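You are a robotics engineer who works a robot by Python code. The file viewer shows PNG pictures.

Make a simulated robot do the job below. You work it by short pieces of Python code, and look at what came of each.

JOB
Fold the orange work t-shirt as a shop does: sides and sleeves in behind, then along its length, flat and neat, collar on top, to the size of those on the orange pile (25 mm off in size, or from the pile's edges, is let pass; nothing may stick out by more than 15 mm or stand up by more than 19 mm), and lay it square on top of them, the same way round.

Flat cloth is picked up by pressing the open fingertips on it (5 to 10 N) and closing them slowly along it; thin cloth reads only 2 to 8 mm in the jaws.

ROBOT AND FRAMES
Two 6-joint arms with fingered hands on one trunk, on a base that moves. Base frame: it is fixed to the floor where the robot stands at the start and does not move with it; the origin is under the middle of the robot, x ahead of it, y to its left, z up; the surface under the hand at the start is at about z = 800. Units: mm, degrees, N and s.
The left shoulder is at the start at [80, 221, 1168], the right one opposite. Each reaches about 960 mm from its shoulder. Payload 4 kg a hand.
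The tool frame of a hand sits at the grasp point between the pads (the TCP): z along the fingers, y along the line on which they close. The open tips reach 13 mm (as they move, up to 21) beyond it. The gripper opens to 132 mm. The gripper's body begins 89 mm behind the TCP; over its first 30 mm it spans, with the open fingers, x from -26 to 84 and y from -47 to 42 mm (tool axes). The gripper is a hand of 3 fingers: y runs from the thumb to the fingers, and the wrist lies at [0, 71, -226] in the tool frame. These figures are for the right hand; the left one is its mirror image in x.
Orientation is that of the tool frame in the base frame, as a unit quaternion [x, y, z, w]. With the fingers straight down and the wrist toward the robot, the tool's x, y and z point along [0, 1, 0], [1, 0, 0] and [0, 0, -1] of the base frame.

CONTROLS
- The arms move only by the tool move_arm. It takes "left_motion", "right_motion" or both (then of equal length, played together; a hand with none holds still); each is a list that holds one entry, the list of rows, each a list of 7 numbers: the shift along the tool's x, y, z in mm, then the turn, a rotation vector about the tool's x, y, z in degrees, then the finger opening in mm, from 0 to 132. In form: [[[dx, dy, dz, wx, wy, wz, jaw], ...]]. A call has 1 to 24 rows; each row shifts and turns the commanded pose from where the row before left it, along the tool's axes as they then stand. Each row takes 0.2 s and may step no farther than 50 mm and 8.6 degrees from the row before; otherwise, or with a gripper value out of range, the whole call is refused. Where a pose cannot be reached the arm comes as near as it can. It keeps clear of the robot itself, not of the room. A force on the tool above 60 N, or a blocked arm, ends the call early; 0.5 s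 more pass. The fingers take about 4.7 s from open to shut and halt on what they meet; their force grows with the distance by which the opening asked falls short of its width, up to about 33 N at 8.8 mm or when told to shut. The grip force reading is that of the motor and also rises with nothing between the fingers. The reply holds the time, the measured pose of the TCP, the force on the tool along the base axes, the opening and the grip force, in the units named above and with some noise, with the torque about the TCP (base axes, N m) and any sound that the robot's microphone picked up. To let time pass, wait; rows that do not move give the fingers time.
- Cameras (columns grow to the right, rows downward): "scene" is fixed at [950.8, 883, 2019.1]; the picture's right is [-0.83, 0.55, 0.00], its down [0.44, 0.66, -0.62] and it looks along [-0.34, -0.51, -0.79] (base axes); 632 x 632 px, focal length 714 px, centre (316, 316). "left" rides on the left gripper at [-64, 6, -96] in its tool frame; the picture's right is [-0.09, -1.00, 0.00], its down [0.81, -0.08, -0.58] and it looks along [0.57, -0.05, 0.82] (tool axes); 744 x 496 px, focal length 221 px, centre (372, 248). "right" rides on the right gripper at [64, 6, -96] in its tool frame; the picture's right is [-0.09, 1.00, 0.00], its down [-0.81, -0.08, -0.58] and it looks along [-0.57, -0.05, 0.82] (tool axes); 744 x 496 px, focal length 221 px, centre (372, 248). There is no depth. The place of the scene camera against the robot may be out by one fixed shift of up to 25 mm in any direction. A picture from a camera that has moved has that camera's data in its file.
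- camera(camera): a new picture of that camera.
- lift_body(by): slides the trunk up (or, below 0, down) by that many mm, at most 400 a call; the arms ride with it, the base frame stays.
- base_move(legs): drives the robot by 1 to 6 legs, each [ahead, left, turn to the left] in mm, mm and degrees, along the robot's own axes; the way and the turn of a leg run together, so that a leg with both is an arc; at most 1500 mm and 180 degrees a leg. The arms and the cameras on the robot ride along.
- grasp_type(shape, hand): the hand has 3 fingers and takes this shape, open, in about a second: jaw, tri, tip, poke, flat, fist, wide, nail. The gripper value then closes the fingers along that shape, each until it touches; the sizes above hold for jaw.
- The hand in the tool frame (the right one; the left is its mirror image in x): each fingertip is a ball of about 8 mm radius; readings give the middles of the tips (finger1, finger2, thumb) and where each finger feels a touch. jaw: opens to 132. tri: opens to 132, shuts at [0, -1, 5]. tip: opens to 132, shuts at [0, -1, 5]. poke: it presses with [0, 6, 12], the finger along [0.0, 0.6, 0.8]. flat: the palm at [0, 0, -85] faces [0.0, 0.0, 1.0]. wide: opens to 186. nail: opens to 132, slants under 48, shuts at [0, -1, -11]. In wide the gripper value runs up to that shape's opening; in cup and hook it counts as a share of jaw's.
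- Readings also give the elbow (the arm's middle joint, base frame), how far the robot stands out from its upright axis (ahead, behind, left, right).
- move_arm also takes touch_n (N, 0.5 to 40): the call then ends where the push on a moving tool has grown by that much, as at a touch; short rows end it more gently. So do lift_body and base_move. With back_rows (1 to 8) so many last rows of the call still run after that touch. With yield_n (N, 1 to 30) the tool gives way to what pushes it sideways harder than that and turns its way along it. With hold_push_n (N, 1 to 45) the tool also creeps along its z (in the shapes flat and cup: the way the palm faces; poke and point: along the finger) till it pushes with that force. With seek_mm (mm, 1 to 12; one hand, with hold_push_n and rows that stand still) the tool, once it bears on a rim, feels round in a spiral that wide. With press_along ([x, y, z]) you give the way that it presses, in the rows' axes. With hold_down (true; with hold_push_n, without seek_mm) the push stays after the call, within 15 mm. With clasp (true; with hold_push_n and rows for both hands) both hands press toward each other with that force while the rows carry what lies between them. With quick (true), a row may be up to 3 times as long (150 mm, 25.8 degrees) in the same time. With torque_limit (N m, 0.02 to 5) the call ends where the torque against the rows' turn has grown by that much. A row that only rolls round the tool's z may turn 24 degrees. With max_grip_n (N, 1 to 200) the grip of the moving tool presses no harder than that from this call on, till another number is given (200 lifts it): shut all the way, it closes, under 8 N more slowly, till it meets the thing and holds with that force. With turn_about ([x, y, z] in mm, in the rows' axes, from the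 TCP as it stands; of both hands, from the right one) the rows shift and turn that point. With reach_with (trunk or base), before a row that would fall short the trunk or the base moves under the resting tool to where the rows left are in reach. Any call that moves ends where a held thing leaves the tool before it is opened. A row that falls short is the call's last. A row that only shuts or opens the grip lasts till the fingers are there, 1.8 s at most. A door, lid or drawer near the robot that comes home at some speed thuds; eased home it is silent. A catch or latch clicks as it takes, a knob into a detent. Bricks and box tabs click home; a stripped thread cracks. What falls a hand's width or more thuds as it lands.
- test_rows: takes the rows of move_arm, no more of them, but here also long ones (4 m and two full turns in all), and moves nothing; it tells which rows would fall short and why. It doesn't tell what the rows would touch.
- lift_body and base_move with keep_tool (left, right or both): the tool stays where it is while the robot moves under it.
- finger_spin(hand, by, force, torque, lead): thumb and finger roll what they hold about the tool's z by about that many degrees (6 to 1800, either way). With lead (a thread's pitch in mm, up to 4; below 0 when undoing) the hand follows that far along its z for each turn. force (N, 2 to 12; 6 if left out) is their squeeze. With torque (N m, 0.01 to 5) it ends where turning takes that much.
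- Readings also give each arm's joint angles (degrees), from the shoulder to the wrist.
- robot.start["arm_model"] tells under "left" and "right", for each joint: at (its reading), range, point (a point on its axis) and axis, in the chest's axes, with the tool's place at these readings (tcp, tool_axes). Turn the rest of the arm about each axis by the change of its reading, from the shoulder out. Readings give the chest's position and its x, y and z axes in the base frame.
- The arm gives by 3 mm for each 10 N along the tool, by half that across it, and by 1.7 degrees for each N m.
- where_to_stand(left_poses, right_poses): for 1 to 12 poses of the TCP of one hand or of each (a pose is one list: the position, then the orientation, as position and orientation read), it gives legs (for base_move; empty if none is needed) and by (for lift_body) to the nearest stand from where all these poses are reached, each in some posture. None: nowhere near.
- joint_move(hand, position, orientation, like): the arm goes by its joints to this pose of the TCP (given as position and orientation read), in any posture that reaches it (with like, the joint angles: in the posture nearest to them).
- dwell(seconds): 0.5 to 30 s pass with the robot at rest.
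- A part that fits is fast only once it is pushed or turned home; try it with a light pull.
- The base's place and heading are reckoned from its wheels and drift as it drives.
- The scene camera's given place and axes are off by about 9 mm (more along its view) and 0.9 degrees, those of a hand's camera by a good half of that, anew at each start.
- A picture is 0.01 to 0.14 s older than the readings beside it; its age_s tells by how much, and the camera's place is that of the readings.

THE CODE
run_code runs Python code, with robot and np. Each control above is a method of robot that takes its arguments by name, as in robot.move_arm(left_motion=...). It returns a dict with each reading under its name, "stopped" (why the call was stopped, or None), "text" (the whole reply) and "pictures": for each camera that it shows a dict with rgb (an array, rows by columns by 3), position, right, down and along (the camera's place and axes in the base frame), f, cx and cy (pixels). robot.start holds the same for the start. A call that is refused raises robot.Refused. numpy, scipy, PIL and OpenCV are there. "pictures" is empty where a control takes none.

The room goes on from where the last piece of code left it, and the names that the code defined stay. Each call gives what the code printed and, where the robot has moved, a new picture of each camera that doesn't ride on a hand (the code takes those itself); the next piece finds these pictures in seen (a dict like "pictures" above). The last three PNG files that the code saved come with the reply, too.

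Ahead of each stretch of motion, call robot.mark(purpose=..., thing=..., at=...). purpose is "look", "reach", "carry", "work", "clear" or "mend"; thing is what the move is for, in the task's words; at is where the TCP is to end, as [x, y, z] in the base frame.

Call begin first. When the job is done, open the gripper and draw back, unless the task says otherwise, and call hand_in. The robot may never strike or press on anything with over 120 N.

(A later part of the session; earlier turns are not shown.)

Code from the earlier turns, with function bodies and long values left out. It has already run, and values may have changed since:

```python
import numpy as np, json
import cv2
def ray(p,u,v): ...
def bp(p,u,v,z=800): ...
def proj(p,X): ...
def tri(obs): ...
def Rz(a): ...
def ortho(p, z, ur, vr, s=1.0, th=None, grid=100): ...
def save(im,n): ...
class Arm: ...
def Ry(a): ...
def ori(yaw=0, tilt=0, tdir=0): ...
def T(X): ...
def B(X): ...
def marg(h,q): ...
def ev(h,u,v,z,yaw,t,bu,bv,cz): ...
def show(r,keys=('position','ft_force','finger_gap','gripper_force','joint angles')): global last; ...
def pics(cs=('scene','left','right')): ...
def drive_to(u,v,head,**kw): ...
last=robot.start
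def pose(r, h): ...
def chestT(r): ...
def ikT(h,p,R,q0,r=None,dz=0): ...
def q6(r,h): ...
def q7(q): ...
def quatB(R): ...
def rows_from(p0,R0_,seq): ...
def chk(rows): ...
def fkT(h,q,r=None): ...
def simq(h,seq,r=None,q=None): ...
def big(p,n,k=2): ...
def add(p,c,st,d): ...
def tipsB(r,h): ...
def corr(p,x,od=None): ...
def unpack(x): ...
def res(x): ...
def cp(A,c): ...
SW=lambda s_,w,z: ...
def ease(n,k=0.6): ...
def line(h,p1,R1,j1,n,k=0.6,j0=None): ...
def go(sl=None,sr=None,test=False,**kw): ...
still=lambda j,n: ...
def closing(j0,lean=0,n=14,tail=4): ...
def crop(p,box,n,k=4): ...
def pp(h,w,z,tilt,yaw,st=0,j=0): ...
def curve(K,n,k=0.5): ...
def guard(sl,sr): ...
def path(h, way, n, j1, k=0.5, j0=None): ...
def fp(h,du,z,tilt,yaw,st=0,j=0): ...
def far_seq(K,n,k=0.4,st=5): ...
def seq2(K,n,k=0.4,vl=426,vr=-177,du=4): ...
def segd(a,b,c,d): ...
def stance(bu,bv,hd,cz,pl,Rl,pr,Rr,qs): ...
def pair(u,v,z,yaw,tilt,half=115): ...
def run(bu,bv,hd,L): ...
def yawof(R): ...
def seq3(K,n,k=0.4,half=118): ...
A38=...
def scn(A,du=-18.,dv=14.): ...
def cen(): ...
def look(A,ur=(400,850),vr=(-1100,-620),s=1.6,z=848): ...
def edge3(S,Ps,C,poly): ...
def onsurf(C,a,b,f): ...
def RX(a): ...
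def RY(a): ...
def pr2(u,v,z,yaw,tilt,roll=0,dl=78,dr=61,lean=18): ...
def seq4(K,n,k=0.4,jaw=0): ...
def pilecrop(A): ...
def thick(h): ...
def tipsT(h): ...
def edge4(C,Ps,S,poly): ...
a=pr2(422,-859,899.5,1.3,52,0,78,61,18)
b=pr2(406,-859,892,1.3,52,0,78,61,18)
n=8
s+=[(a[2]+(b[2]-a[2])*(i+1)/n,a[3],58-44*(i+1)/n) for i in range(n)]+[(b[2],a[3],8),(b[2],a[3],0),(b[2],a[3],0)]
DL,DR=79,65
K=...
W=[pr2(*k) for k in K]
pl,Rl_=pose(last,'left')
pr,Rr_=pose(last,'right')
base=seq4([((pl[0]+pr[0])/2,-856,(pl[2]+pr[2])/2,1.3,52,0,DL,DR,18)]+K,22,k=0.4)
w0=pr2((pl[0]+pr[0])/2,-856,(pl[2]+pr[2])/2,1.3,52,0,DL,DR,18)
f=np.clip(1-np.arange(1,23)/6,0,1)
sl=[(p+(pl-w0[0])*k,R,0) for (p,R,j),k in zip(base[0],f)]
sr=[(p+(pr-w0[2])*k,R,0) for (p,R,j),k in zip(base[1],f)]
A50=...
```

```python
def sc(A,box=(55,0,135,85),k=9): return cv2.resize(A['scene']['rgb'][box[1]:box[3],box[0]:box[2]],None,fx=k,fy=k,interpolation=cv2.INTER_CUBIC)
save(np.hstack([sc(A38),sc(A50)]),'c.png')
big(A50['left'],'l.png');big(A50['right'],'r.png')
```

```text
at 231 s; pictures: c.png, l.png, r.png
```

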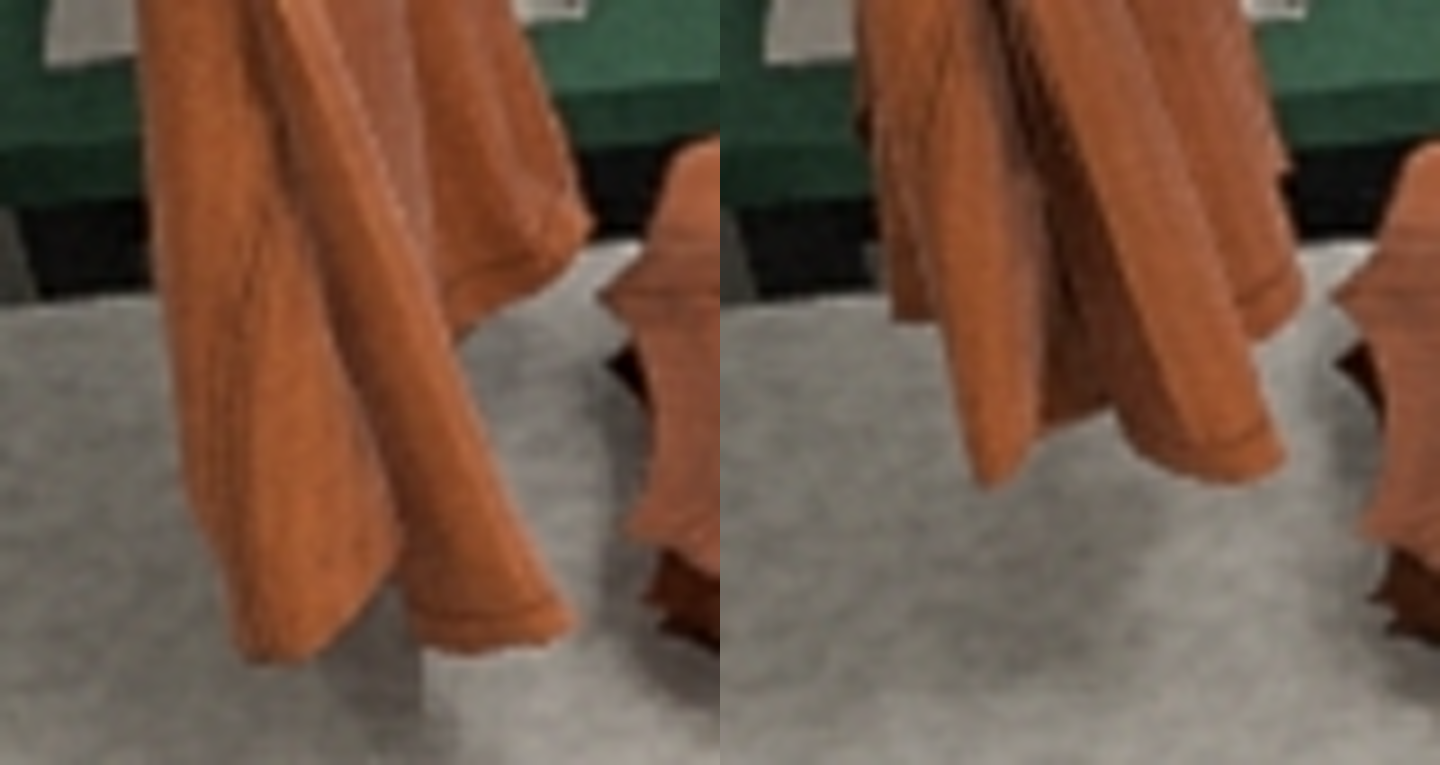

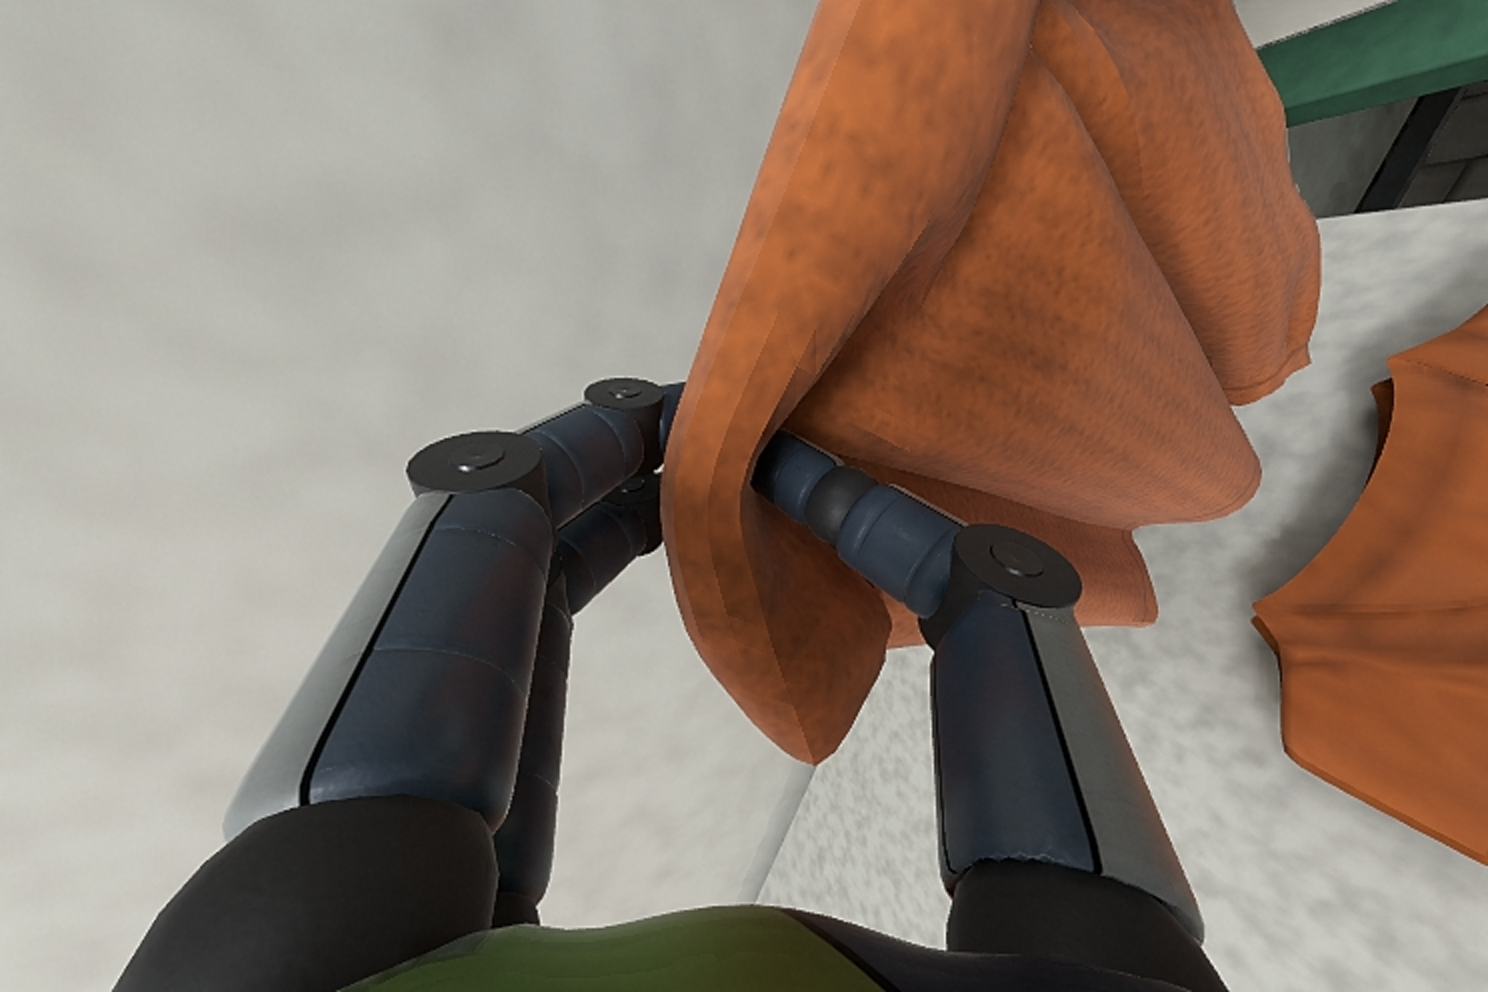

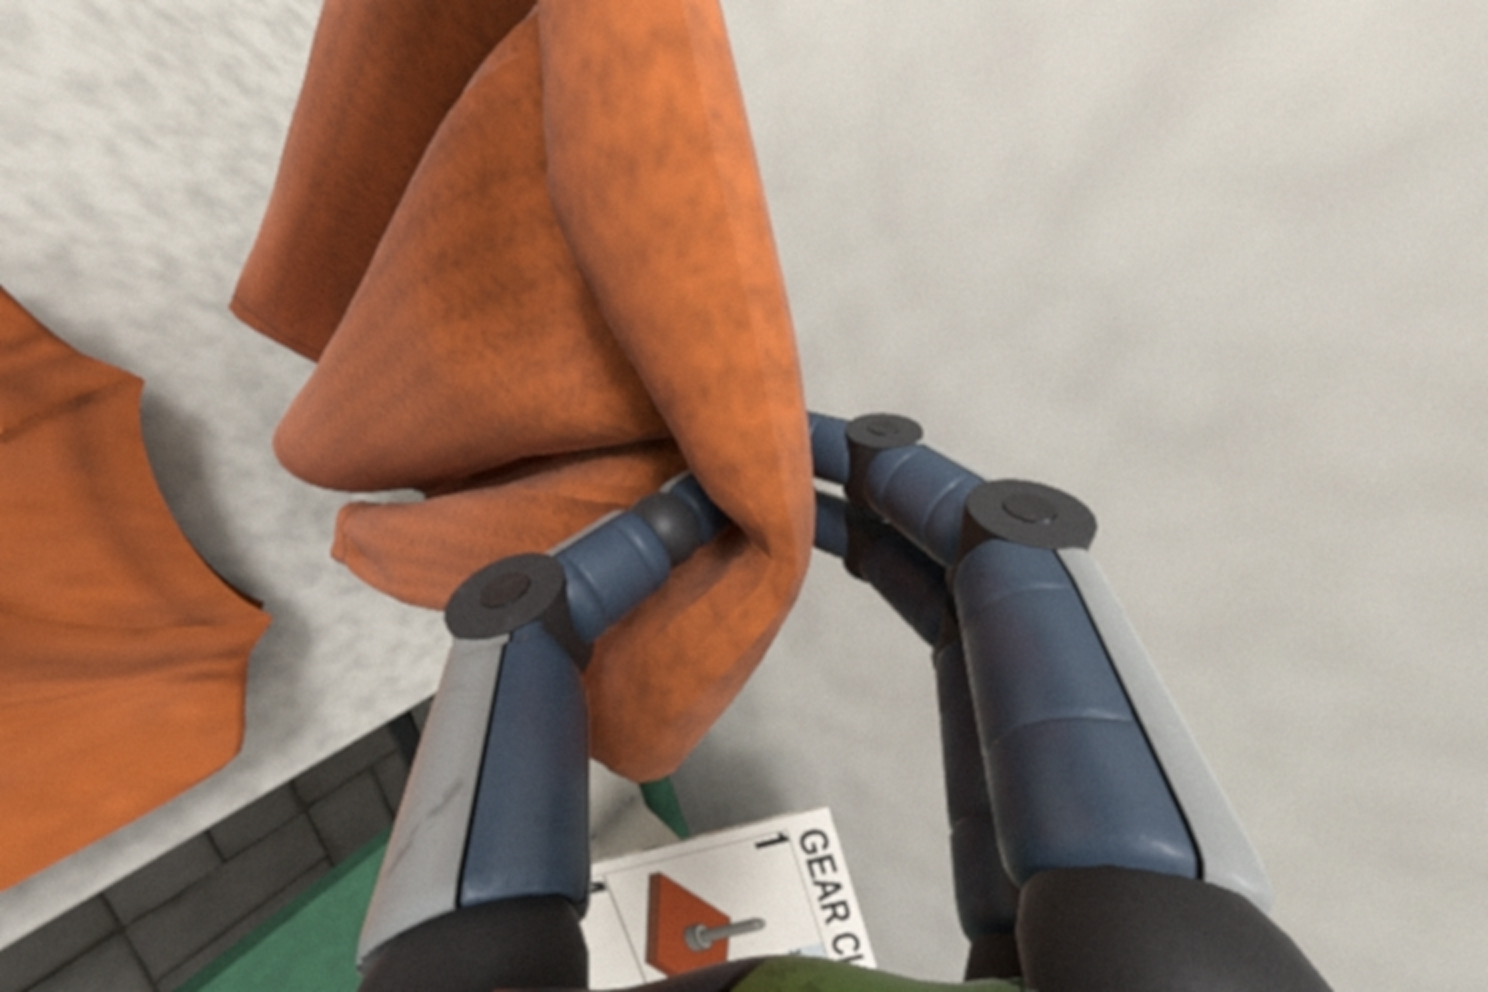

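```python
import time
for tl,u in((45,735),(40,720),(36,700)):
    K=[(757,-850,1177,1.3,63,15,DL,DR,18),(u,-850,1185,1.3,tl,0,DL+1.5,DR+1.5,12)]
    sl,sr=seq4(K,10,k=0.6);print(tl,u);go(sl,sr,test=True)
```

```text
45 735
left (10, np.float64(3.0), np.float64(3.4)) max err 0.0 min margin 13.0 [  -3.3   57.    50.5    8.9 -102.     0.1    0.    13. ]
right (10, np.float64(3.0), np.float64(3.4)) max err 0.0 min margin 22.5 [-13.4  65.9  32.7   8.1 -92.5   3.4   0.   22.5]
every row is in reach
left fingertips at the last pose, as now bent (base frame): [[376.0, -1009.0, 1192.0], [388.0, -988.0, 1188.0], [369.0, -992.0, 1181.0]]
right fingertips at the last pose, as now bent (base frame): [[331.0, -1122.0, 1192.0], [327.0, -1146.0, 1189.0], [315.0, -1129.0, 1178.0]]
40 720
left (10, np.float64(4.9), np.float64(3.9)) max err 0.0 min margin 7.9 [  -3.3   58.2   49.5    9.7 -107.1    1.     0.     7.9]
right (10, np.float64(4.9), np.float64(3.9)) max err 0.0 min margin 18.0 [-13.3  67.5  30.7   9.1 -97.    4.2   0.   18. ]
every row is in reach
left fingertips at the last pose, as now bent (base frame): [[364.0, -1003.0, 1192.0], [375.0, -982.0, 1188.0], [355.0, -986.0, 1182.0]]
right fingertips at the last pose, as now bent (base frame): [[318.0, -1117.0, 1191.0], [313.0, -1140.0, 1188.0], [300.0, -1123.0, 1179.0]]
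36 700
left (10, np.float64(7.4), np.float64(4.3)) max err 0.0 min margin 2.2 [  -3.3   57.4   52.2   10.5 -112.8    2.2    0.     2.2]
right (10, np.float64(7.4), np.float64(4.3)) max err 0.0 min margin 11.4 [ -13.5   65.7   35.4   10.1 -103.6    5.6    0.    11.4]
every row is in reach
left fingertips at the last pose, as now bent (base frame): [[346.0, -996.0, 1191.0], [356.0, -975.0, 1187.0], [336.0, -978.0, 1182.0]]
right fingertips at the last pose, as now bent (base frame): [[300.0, -1109.0, 1191.0], [295.0, -1133.0, 1187.0], [281.0, -1115.0, 1179.0]]
at 235 s; pictures: scene
```

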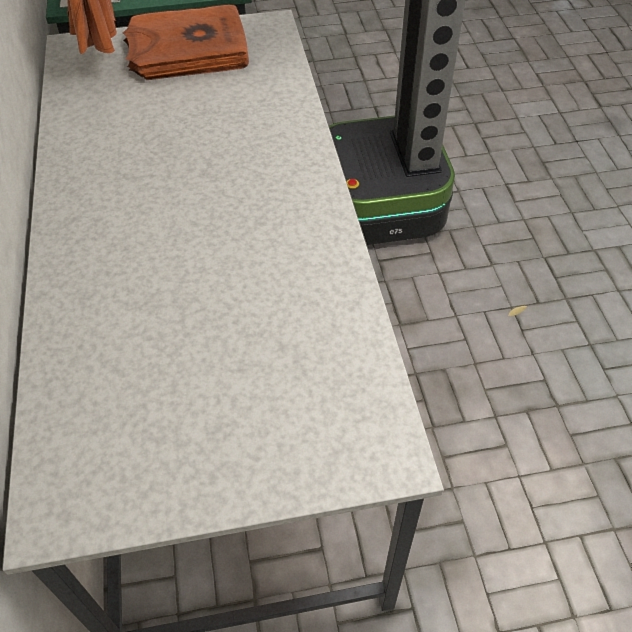

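```python
K=[(757,-850,1177,1.3,63,15,DL,DR,18),(722,-850,1187,1.3,40,0,DL+1.5,DR+1.5,12)]
sl,sr=seq4(K,10,k=0.6)
if guard(sl,sr):
    go(sl,sr);time.sleep(1.5);print(thick('left'),thick('right'))
    A51=pics()
    L=cp(A51,'left');RC=cp(A51,'right')
    save(np.hstack([ortho(L,890,(500,950),(-1100,-620),1.6,grid=50),ortho(RC,890,(500,950),(-1100,-620),1.6,grid=50)]),'o.png')
    save(np.hstack([sc(A50),sc(A51,(70,0,150,85))]),'c.png')
    save(np.vstack([A51['left']['rgb'],A51['right']['rgb']]),'lr.png')
```

```text
t 241.4 stopped None base [-467.5, -767.4, -24.5] chest [-462.8, -769.1, 1497.2]
  left T [ 720.7 -769.  1187. ] F [-0.1  1.2 -2.2] gap 13.4 gf 32.6 q [-3.3, 58.2, 0.0, 50.3, 9.5, -107.8, 0.9]
  right T [ 724.  -916.5 1187.8] F [ 0.6 -0.5 -0.6] gap 14.1 gf 33.1 q [-13.3, 66.7, 0.0, 33.2, 9.1, -98.3, 4.0]
[(np.float64(-12.3), 5.7), (np.float64(11.3), 4.1)] [(np.float64(10.9), 7.0), (np.float64(-12.8), 8.6)]
at 242 s; pictures: scene, o.png, c.png, lr.png
```

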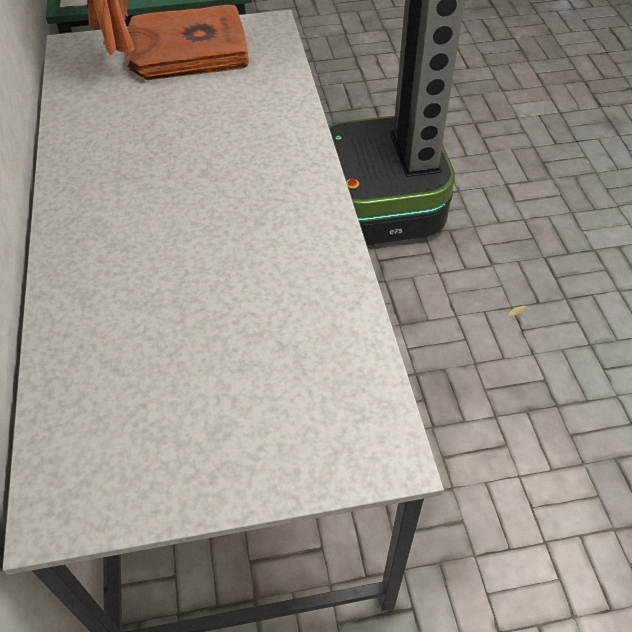

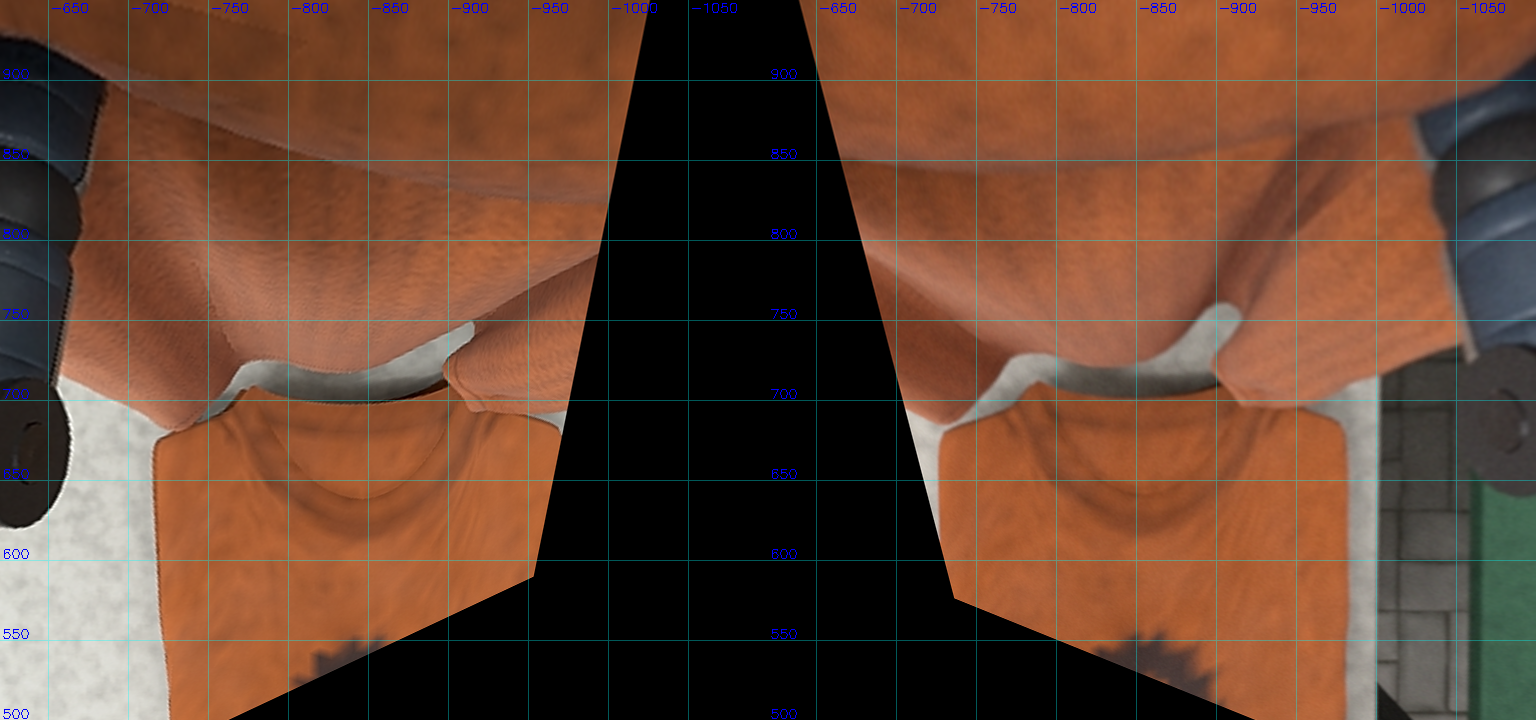

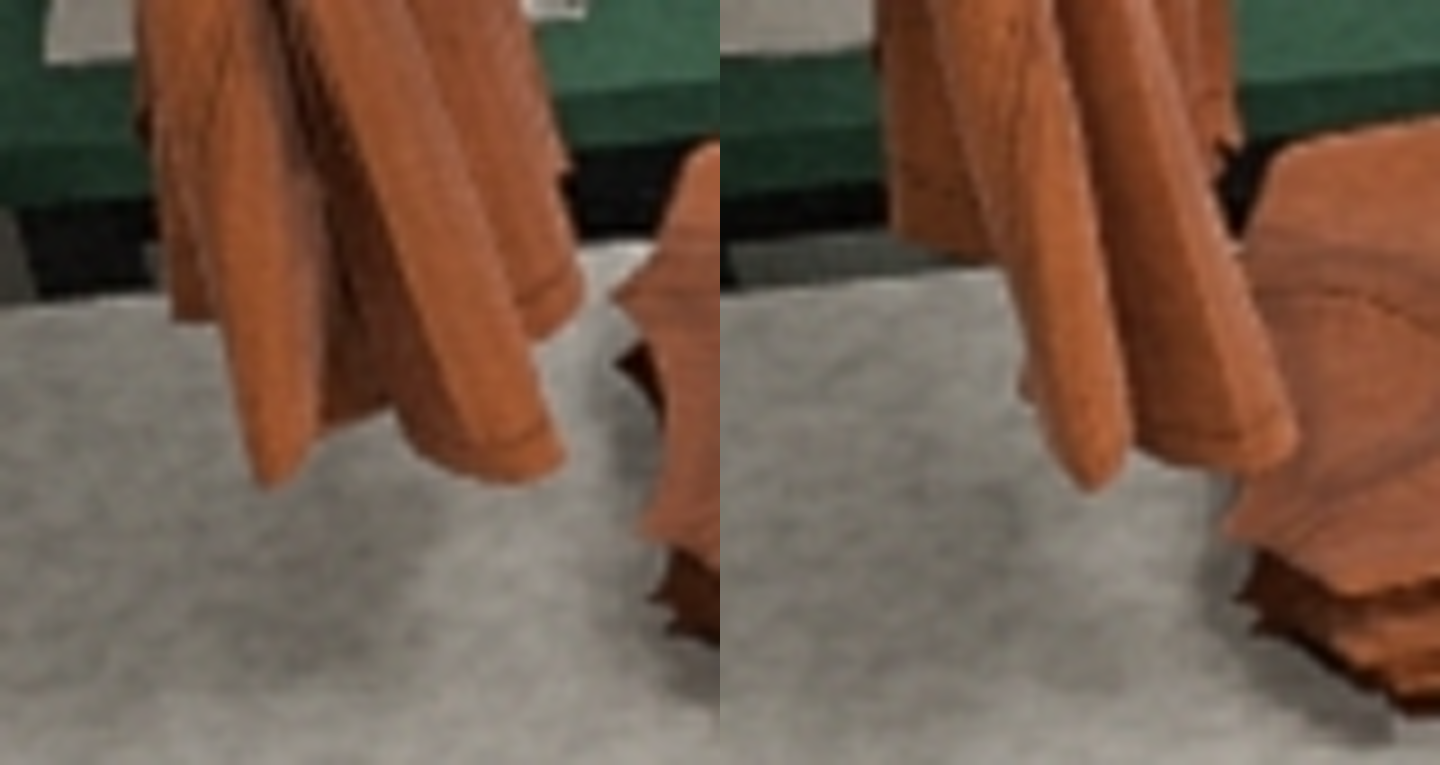

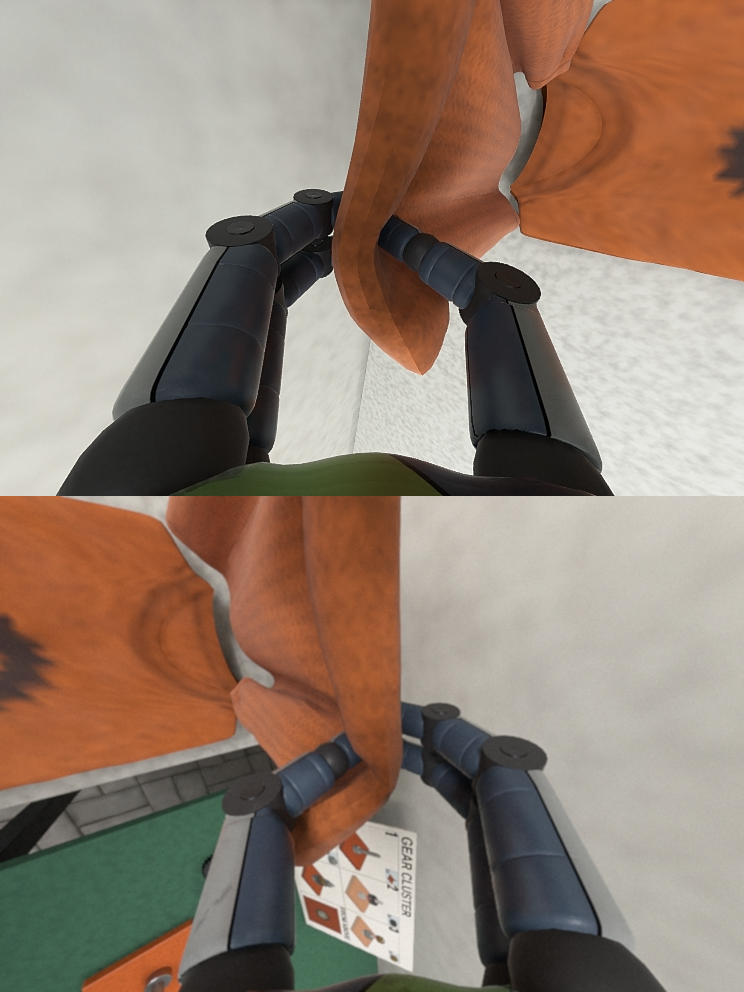

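```python
x,y,a=last['robot x, y, heading'];print(T([x,y,0]),a+23)
def leg(p0,a0,p1,a1):
    da=np.radians(a1-a0);d=Rz(-np.radians(a0))@(np.r_[p1,0]-np.r_[p0,0]);k=1 if abs(da)<1e-6 else (da/2)/np.sin(da/2);d=k*(Rz(-da/2)@d)
    return [float(d[0]),float(d[1]),float(a1-a0)]
p0=T([x,y,0])[:2]
legs=[leg(p0,a+23,(-112,-620),0),leg((-112,-620),0,(15,-280),0)];print(legs)
robot.mark(purpose='mend',thing='orange work t-shirt',at=[float(v) for v in B([866,-265,1187])])
r=robot.base_move(legs=legs);show(r);print({k:v for k,v in r.items() if k in('cut short','sound','sounds','heard')})
A52=pics()
x,y,a=last['robot x, y, heading'];print(T([x,y,0]),a+23)
save(np.vstack([A52['left']['rgb'],A52['right']['rgb']]),'lr.png')
crop(A52['scene'],(0,0,400,300),'c.png',4)
```

```text
[-130.5 -889.1    0. ] -1.5
[[14.965878646842702, 269.2888790397921, 1.5], [127.0, 340.0, 0.0]]
t 246.8 stopped None base [-104.2, -269.2, -22.7] chest [-94.4, -272.0, 1497.2]
  left T [ 862.  -145.8 1187.4] F [-0.2  1.1 -2. ] gap 13.4 gf 33.0 q [-3.3, 58.2, 0.0, 50.4, 9.5, -107.9, 0.9]
  right T [ 868.9 -292.8 1187.6] F [ 0.3 -0.1 -0.5] gap 14.1 gf 32.6 q [-13.3, 66.7, 0.0, 33.2, 9.2, -98.4, 4.1]
{}
[   9.3 -288.5    0. ] 0.3000000000000007
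at 248 s; pictures: scene, lr.png, c.png
```

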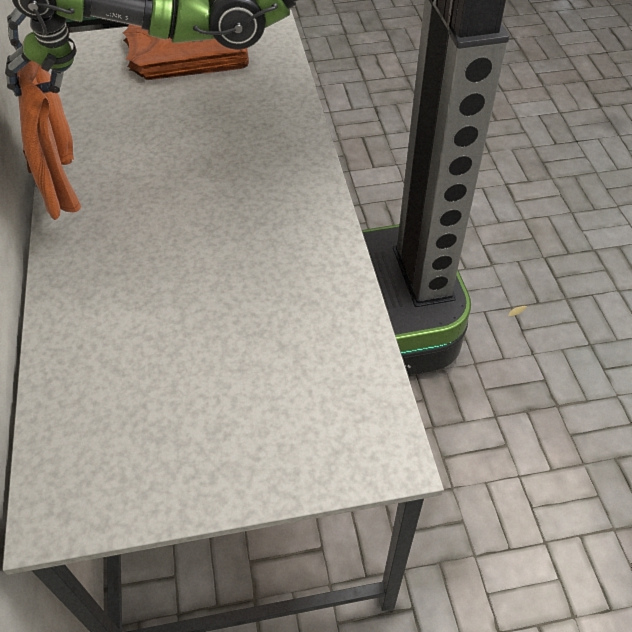

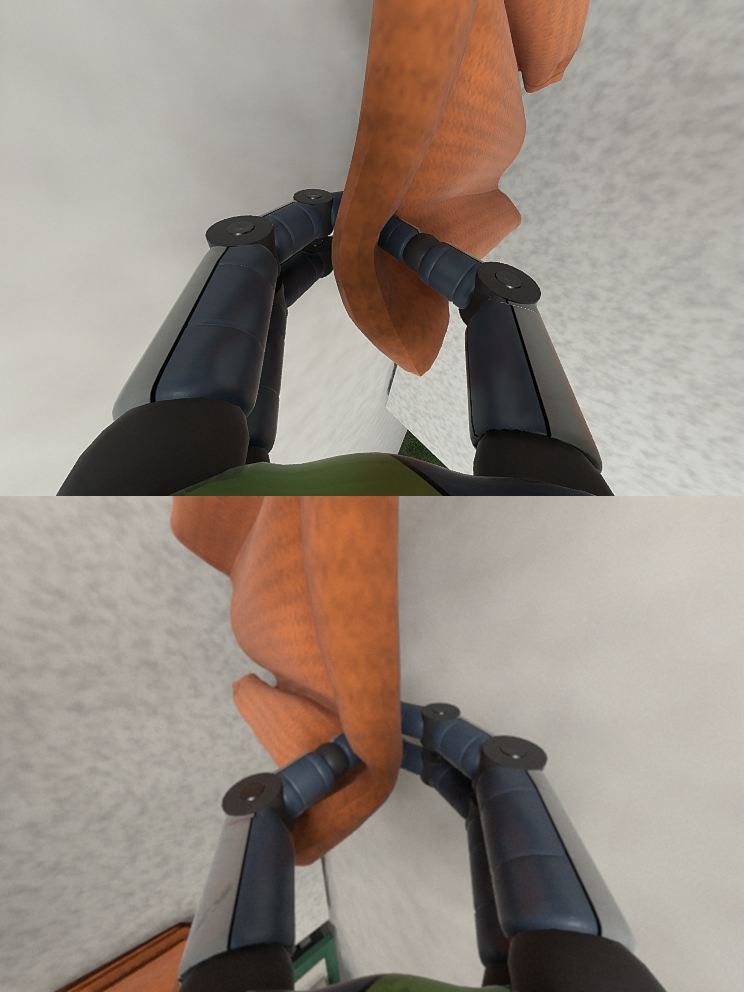

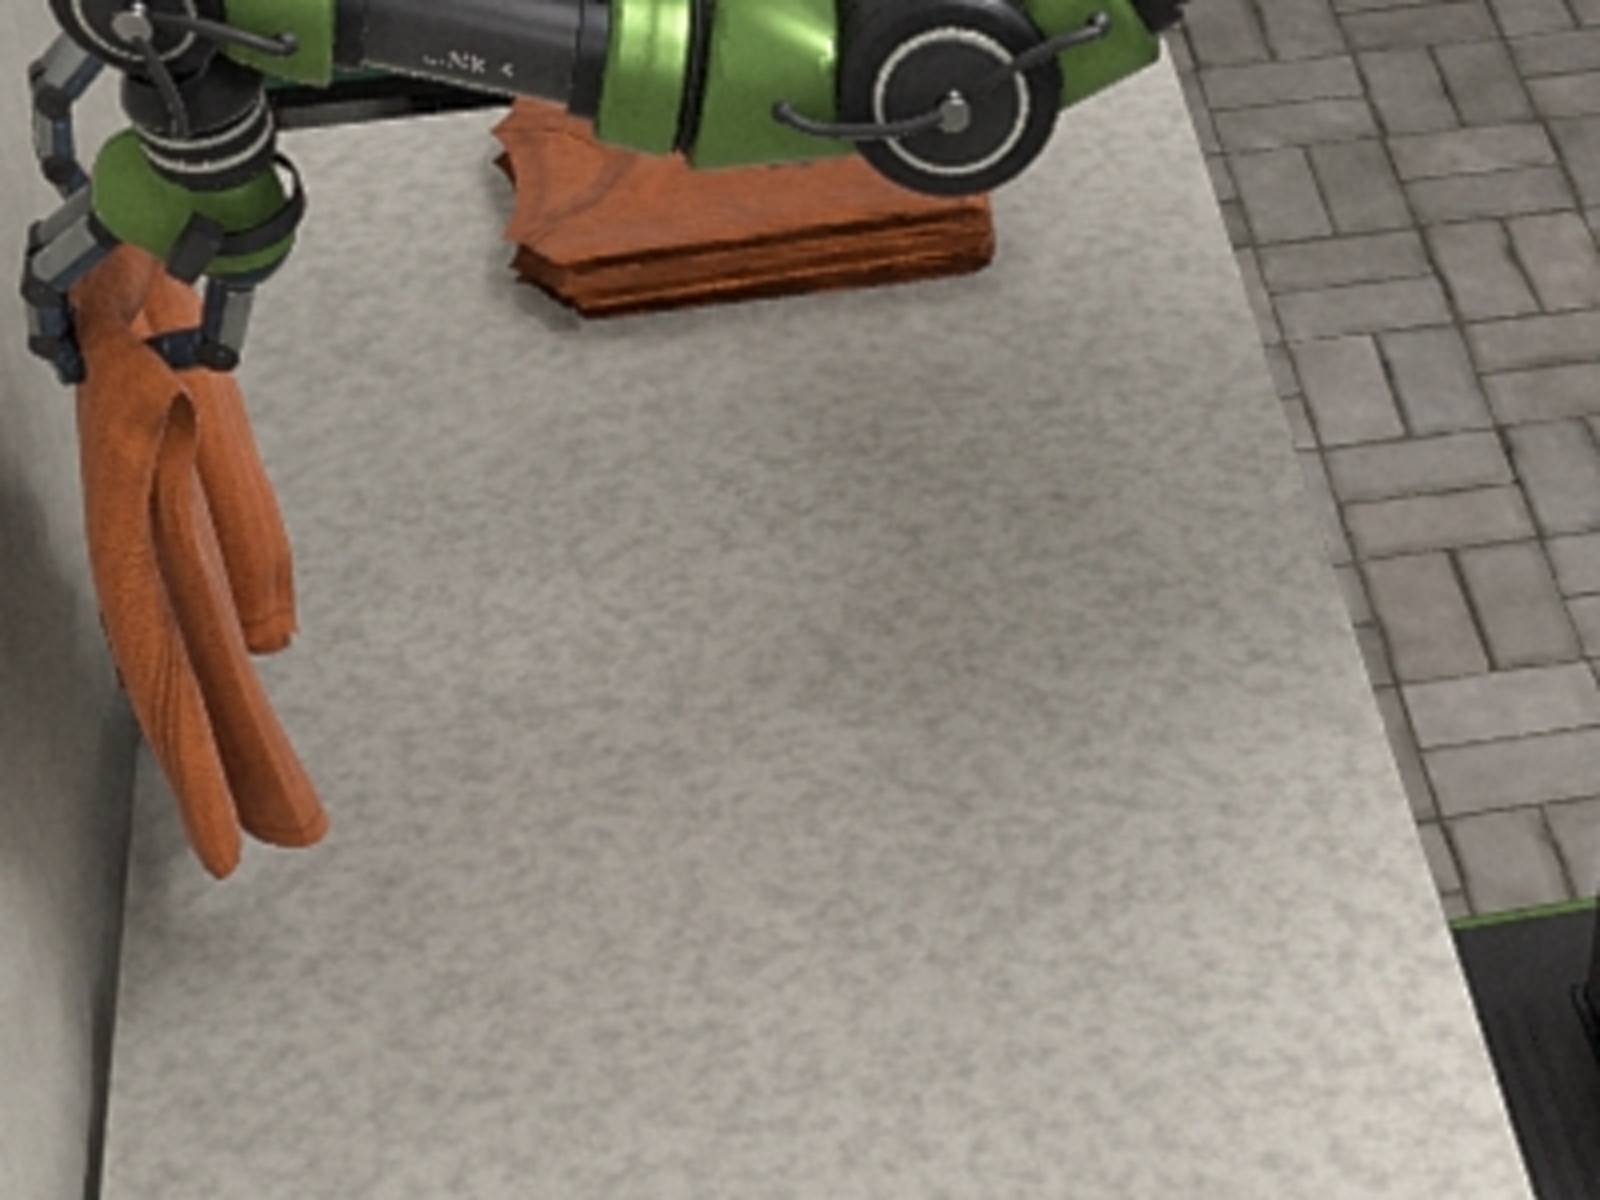

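```python
show(last)
S=cp(A52,'scene');L=cp(A52,'left');RC=cp(A52,'right')
for du,dv in((0,0),(-18,14)):
    S2=scn(A52,du,dv);print(du,dv,[proj(S2,B(t)).round(1) for t in tipsT('left')+tipsT('right')])
crop(A52['scene'],(0,0,90,110),'c.png',10)
save(np.vstack([ortho(L,803,(550,1050),(-1100,750),0.8,grid=50),ortho(RC,803,(550,1050),(-1100,750),0.8,grid=50)]),'o.png')
```

```text
t 246.8 stopped None base [-104.2, -269.2, -22.7] chest [-94.4, -272.0, 1497.2]
  left T [ 862.  -145.8 1187.4] F [-0.2  1.1 -2. ] gap 13.4 gf 33.0 q [-3.3, 58.2, 0.0, 50.4, 9.5, -107.9, 0.9]
  right T [ 868.9 -292.8 1187.6] F [ 0.3 -0.1 -0.5] gap 14.1 gf 32.6 q [-13.3, 66.7, 0.0, 33.2, 9.2, -98.4, 4.1]
0 0 [array([27. , 79.7]), array([26.2, 88. ]), array([35.5, 87.2]), array([27.8, 46.6]), array([26.5, 42.4]), array([37. , 48.6])]
-18 14 [array([18.2, 76.8]), array([17.4, 85. ]), array([26.7, 84.3]), array([19.4, 43.9]), array([18.2, 39.8]), array([28.8, 46. ])]
at 248 s; pictures: c.png, o.png
```

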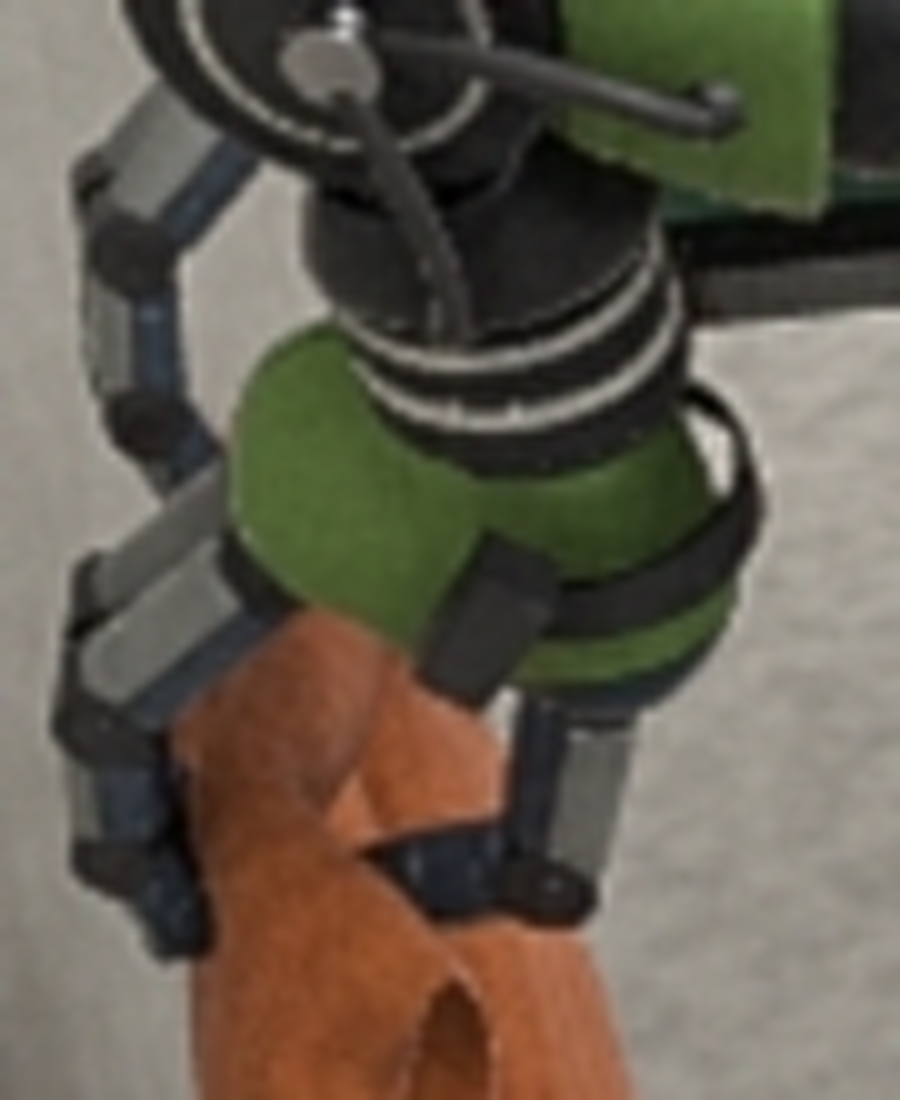

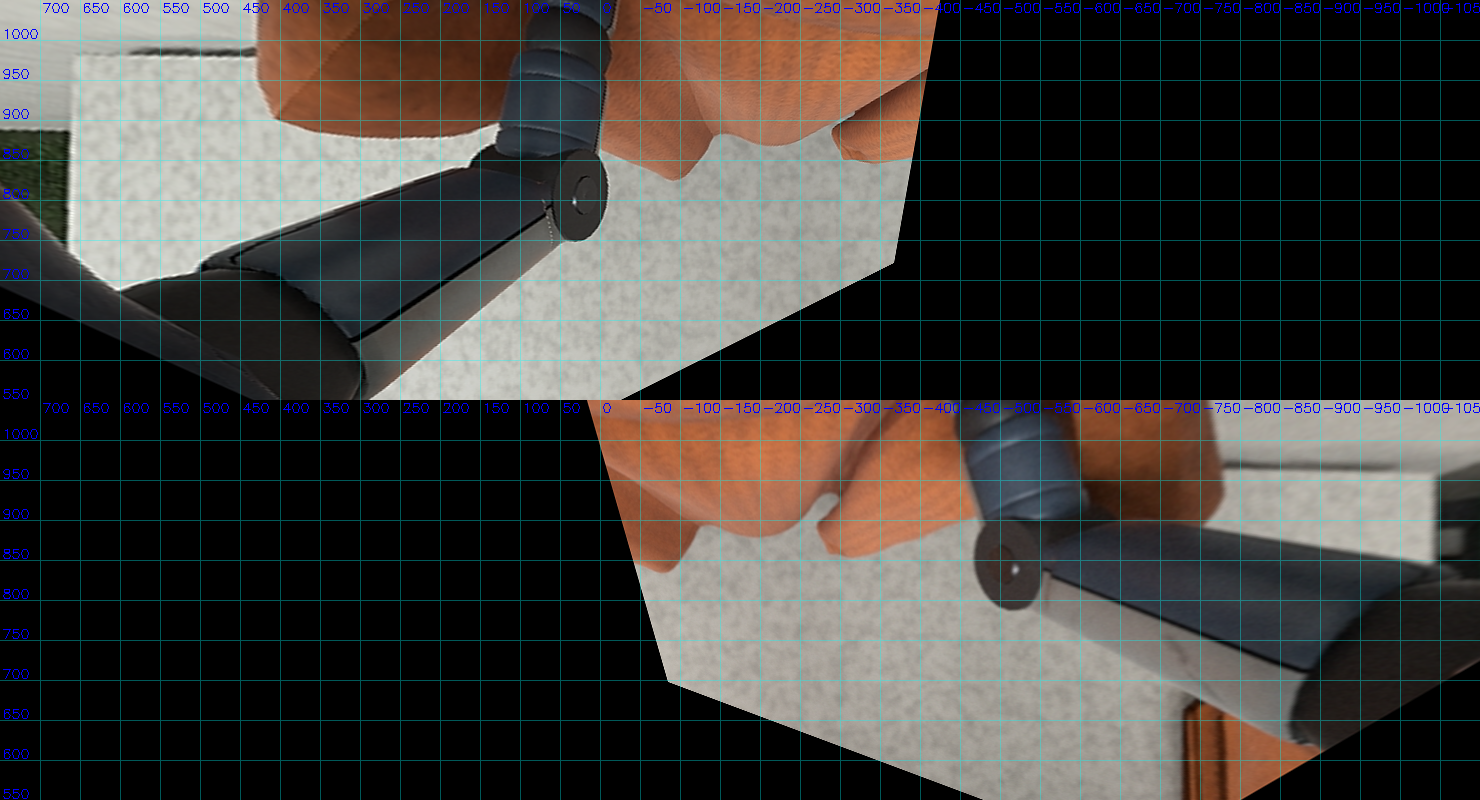

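```python
OFF=(-17,-15);YW=-0.7
c=cen();v0=c[1]-(DL-DR)/2
K=[(c[0],v0,c[2],2.7,40,0,DL+1.5,DR+1.5,12),(876,-268,1150,YW,48,0,DL+1.5,DR+1.5,12)]
s1=seq4(K,5,k=0.7)
K=[K[1],(850,-270,1112,YW,47,0,DL+1.5,DR+1.5,12),(795,-270,1086,YW,44,0,DL+1.5,DR+1.5,12),(700,-270,995,YW,40,0,DL+1,DR+1,13),(600,-270,885,YW,38,0,DL+1,DR+1,16),(566,-270,848,YW,38,0,DL+1,DR+1,18),(546,-270,836,YW,38,0,DL+1,DR+1,18)]
s2=seq4(K,19,k=0.35)
sl=s1[0]+s2[0];sr=s1[1]+s2[1]
if guard(sl,sr):
    robot.mark(purpose='mend',thing='orange work t-shirt',at=[float(v) for v in B([546,-270,836])])
    go(sl,sr);A53=pics()
    crop(A53['scene'],(30,60,330,300),'c.png',5)
    save(np.vstack([A53['left']['rgb'],A53['right']['rgb']]),'lr.png')
    save(ortho(scn(A53,*OFF),818,(450,980),(-560,20),2,grid=50),'o.png')
```

```text
t 255.3 stopped None base [-104.2, -269.3, -22.7] chest [-97.5, -270.5, 1497.2]
  left T [ 546.1 -189.8  835.9] F [-0.4  2.  -0.9] gap 13.4 gf 33.3 q [-8.1, 0.9, 0.0, 83.1, 14.2, -85.7, -5.5]
  right T [ 545.  -335.3  834.8] F [-0.3 -0.4 -0.1] gap 14.1 gf 32.6 q [-15.4, 2.0, 0.0, 81.7, 14.2, -83.4, 3.6]
at 256 s; pictures: scene, c.png, lr.png, o.png
```

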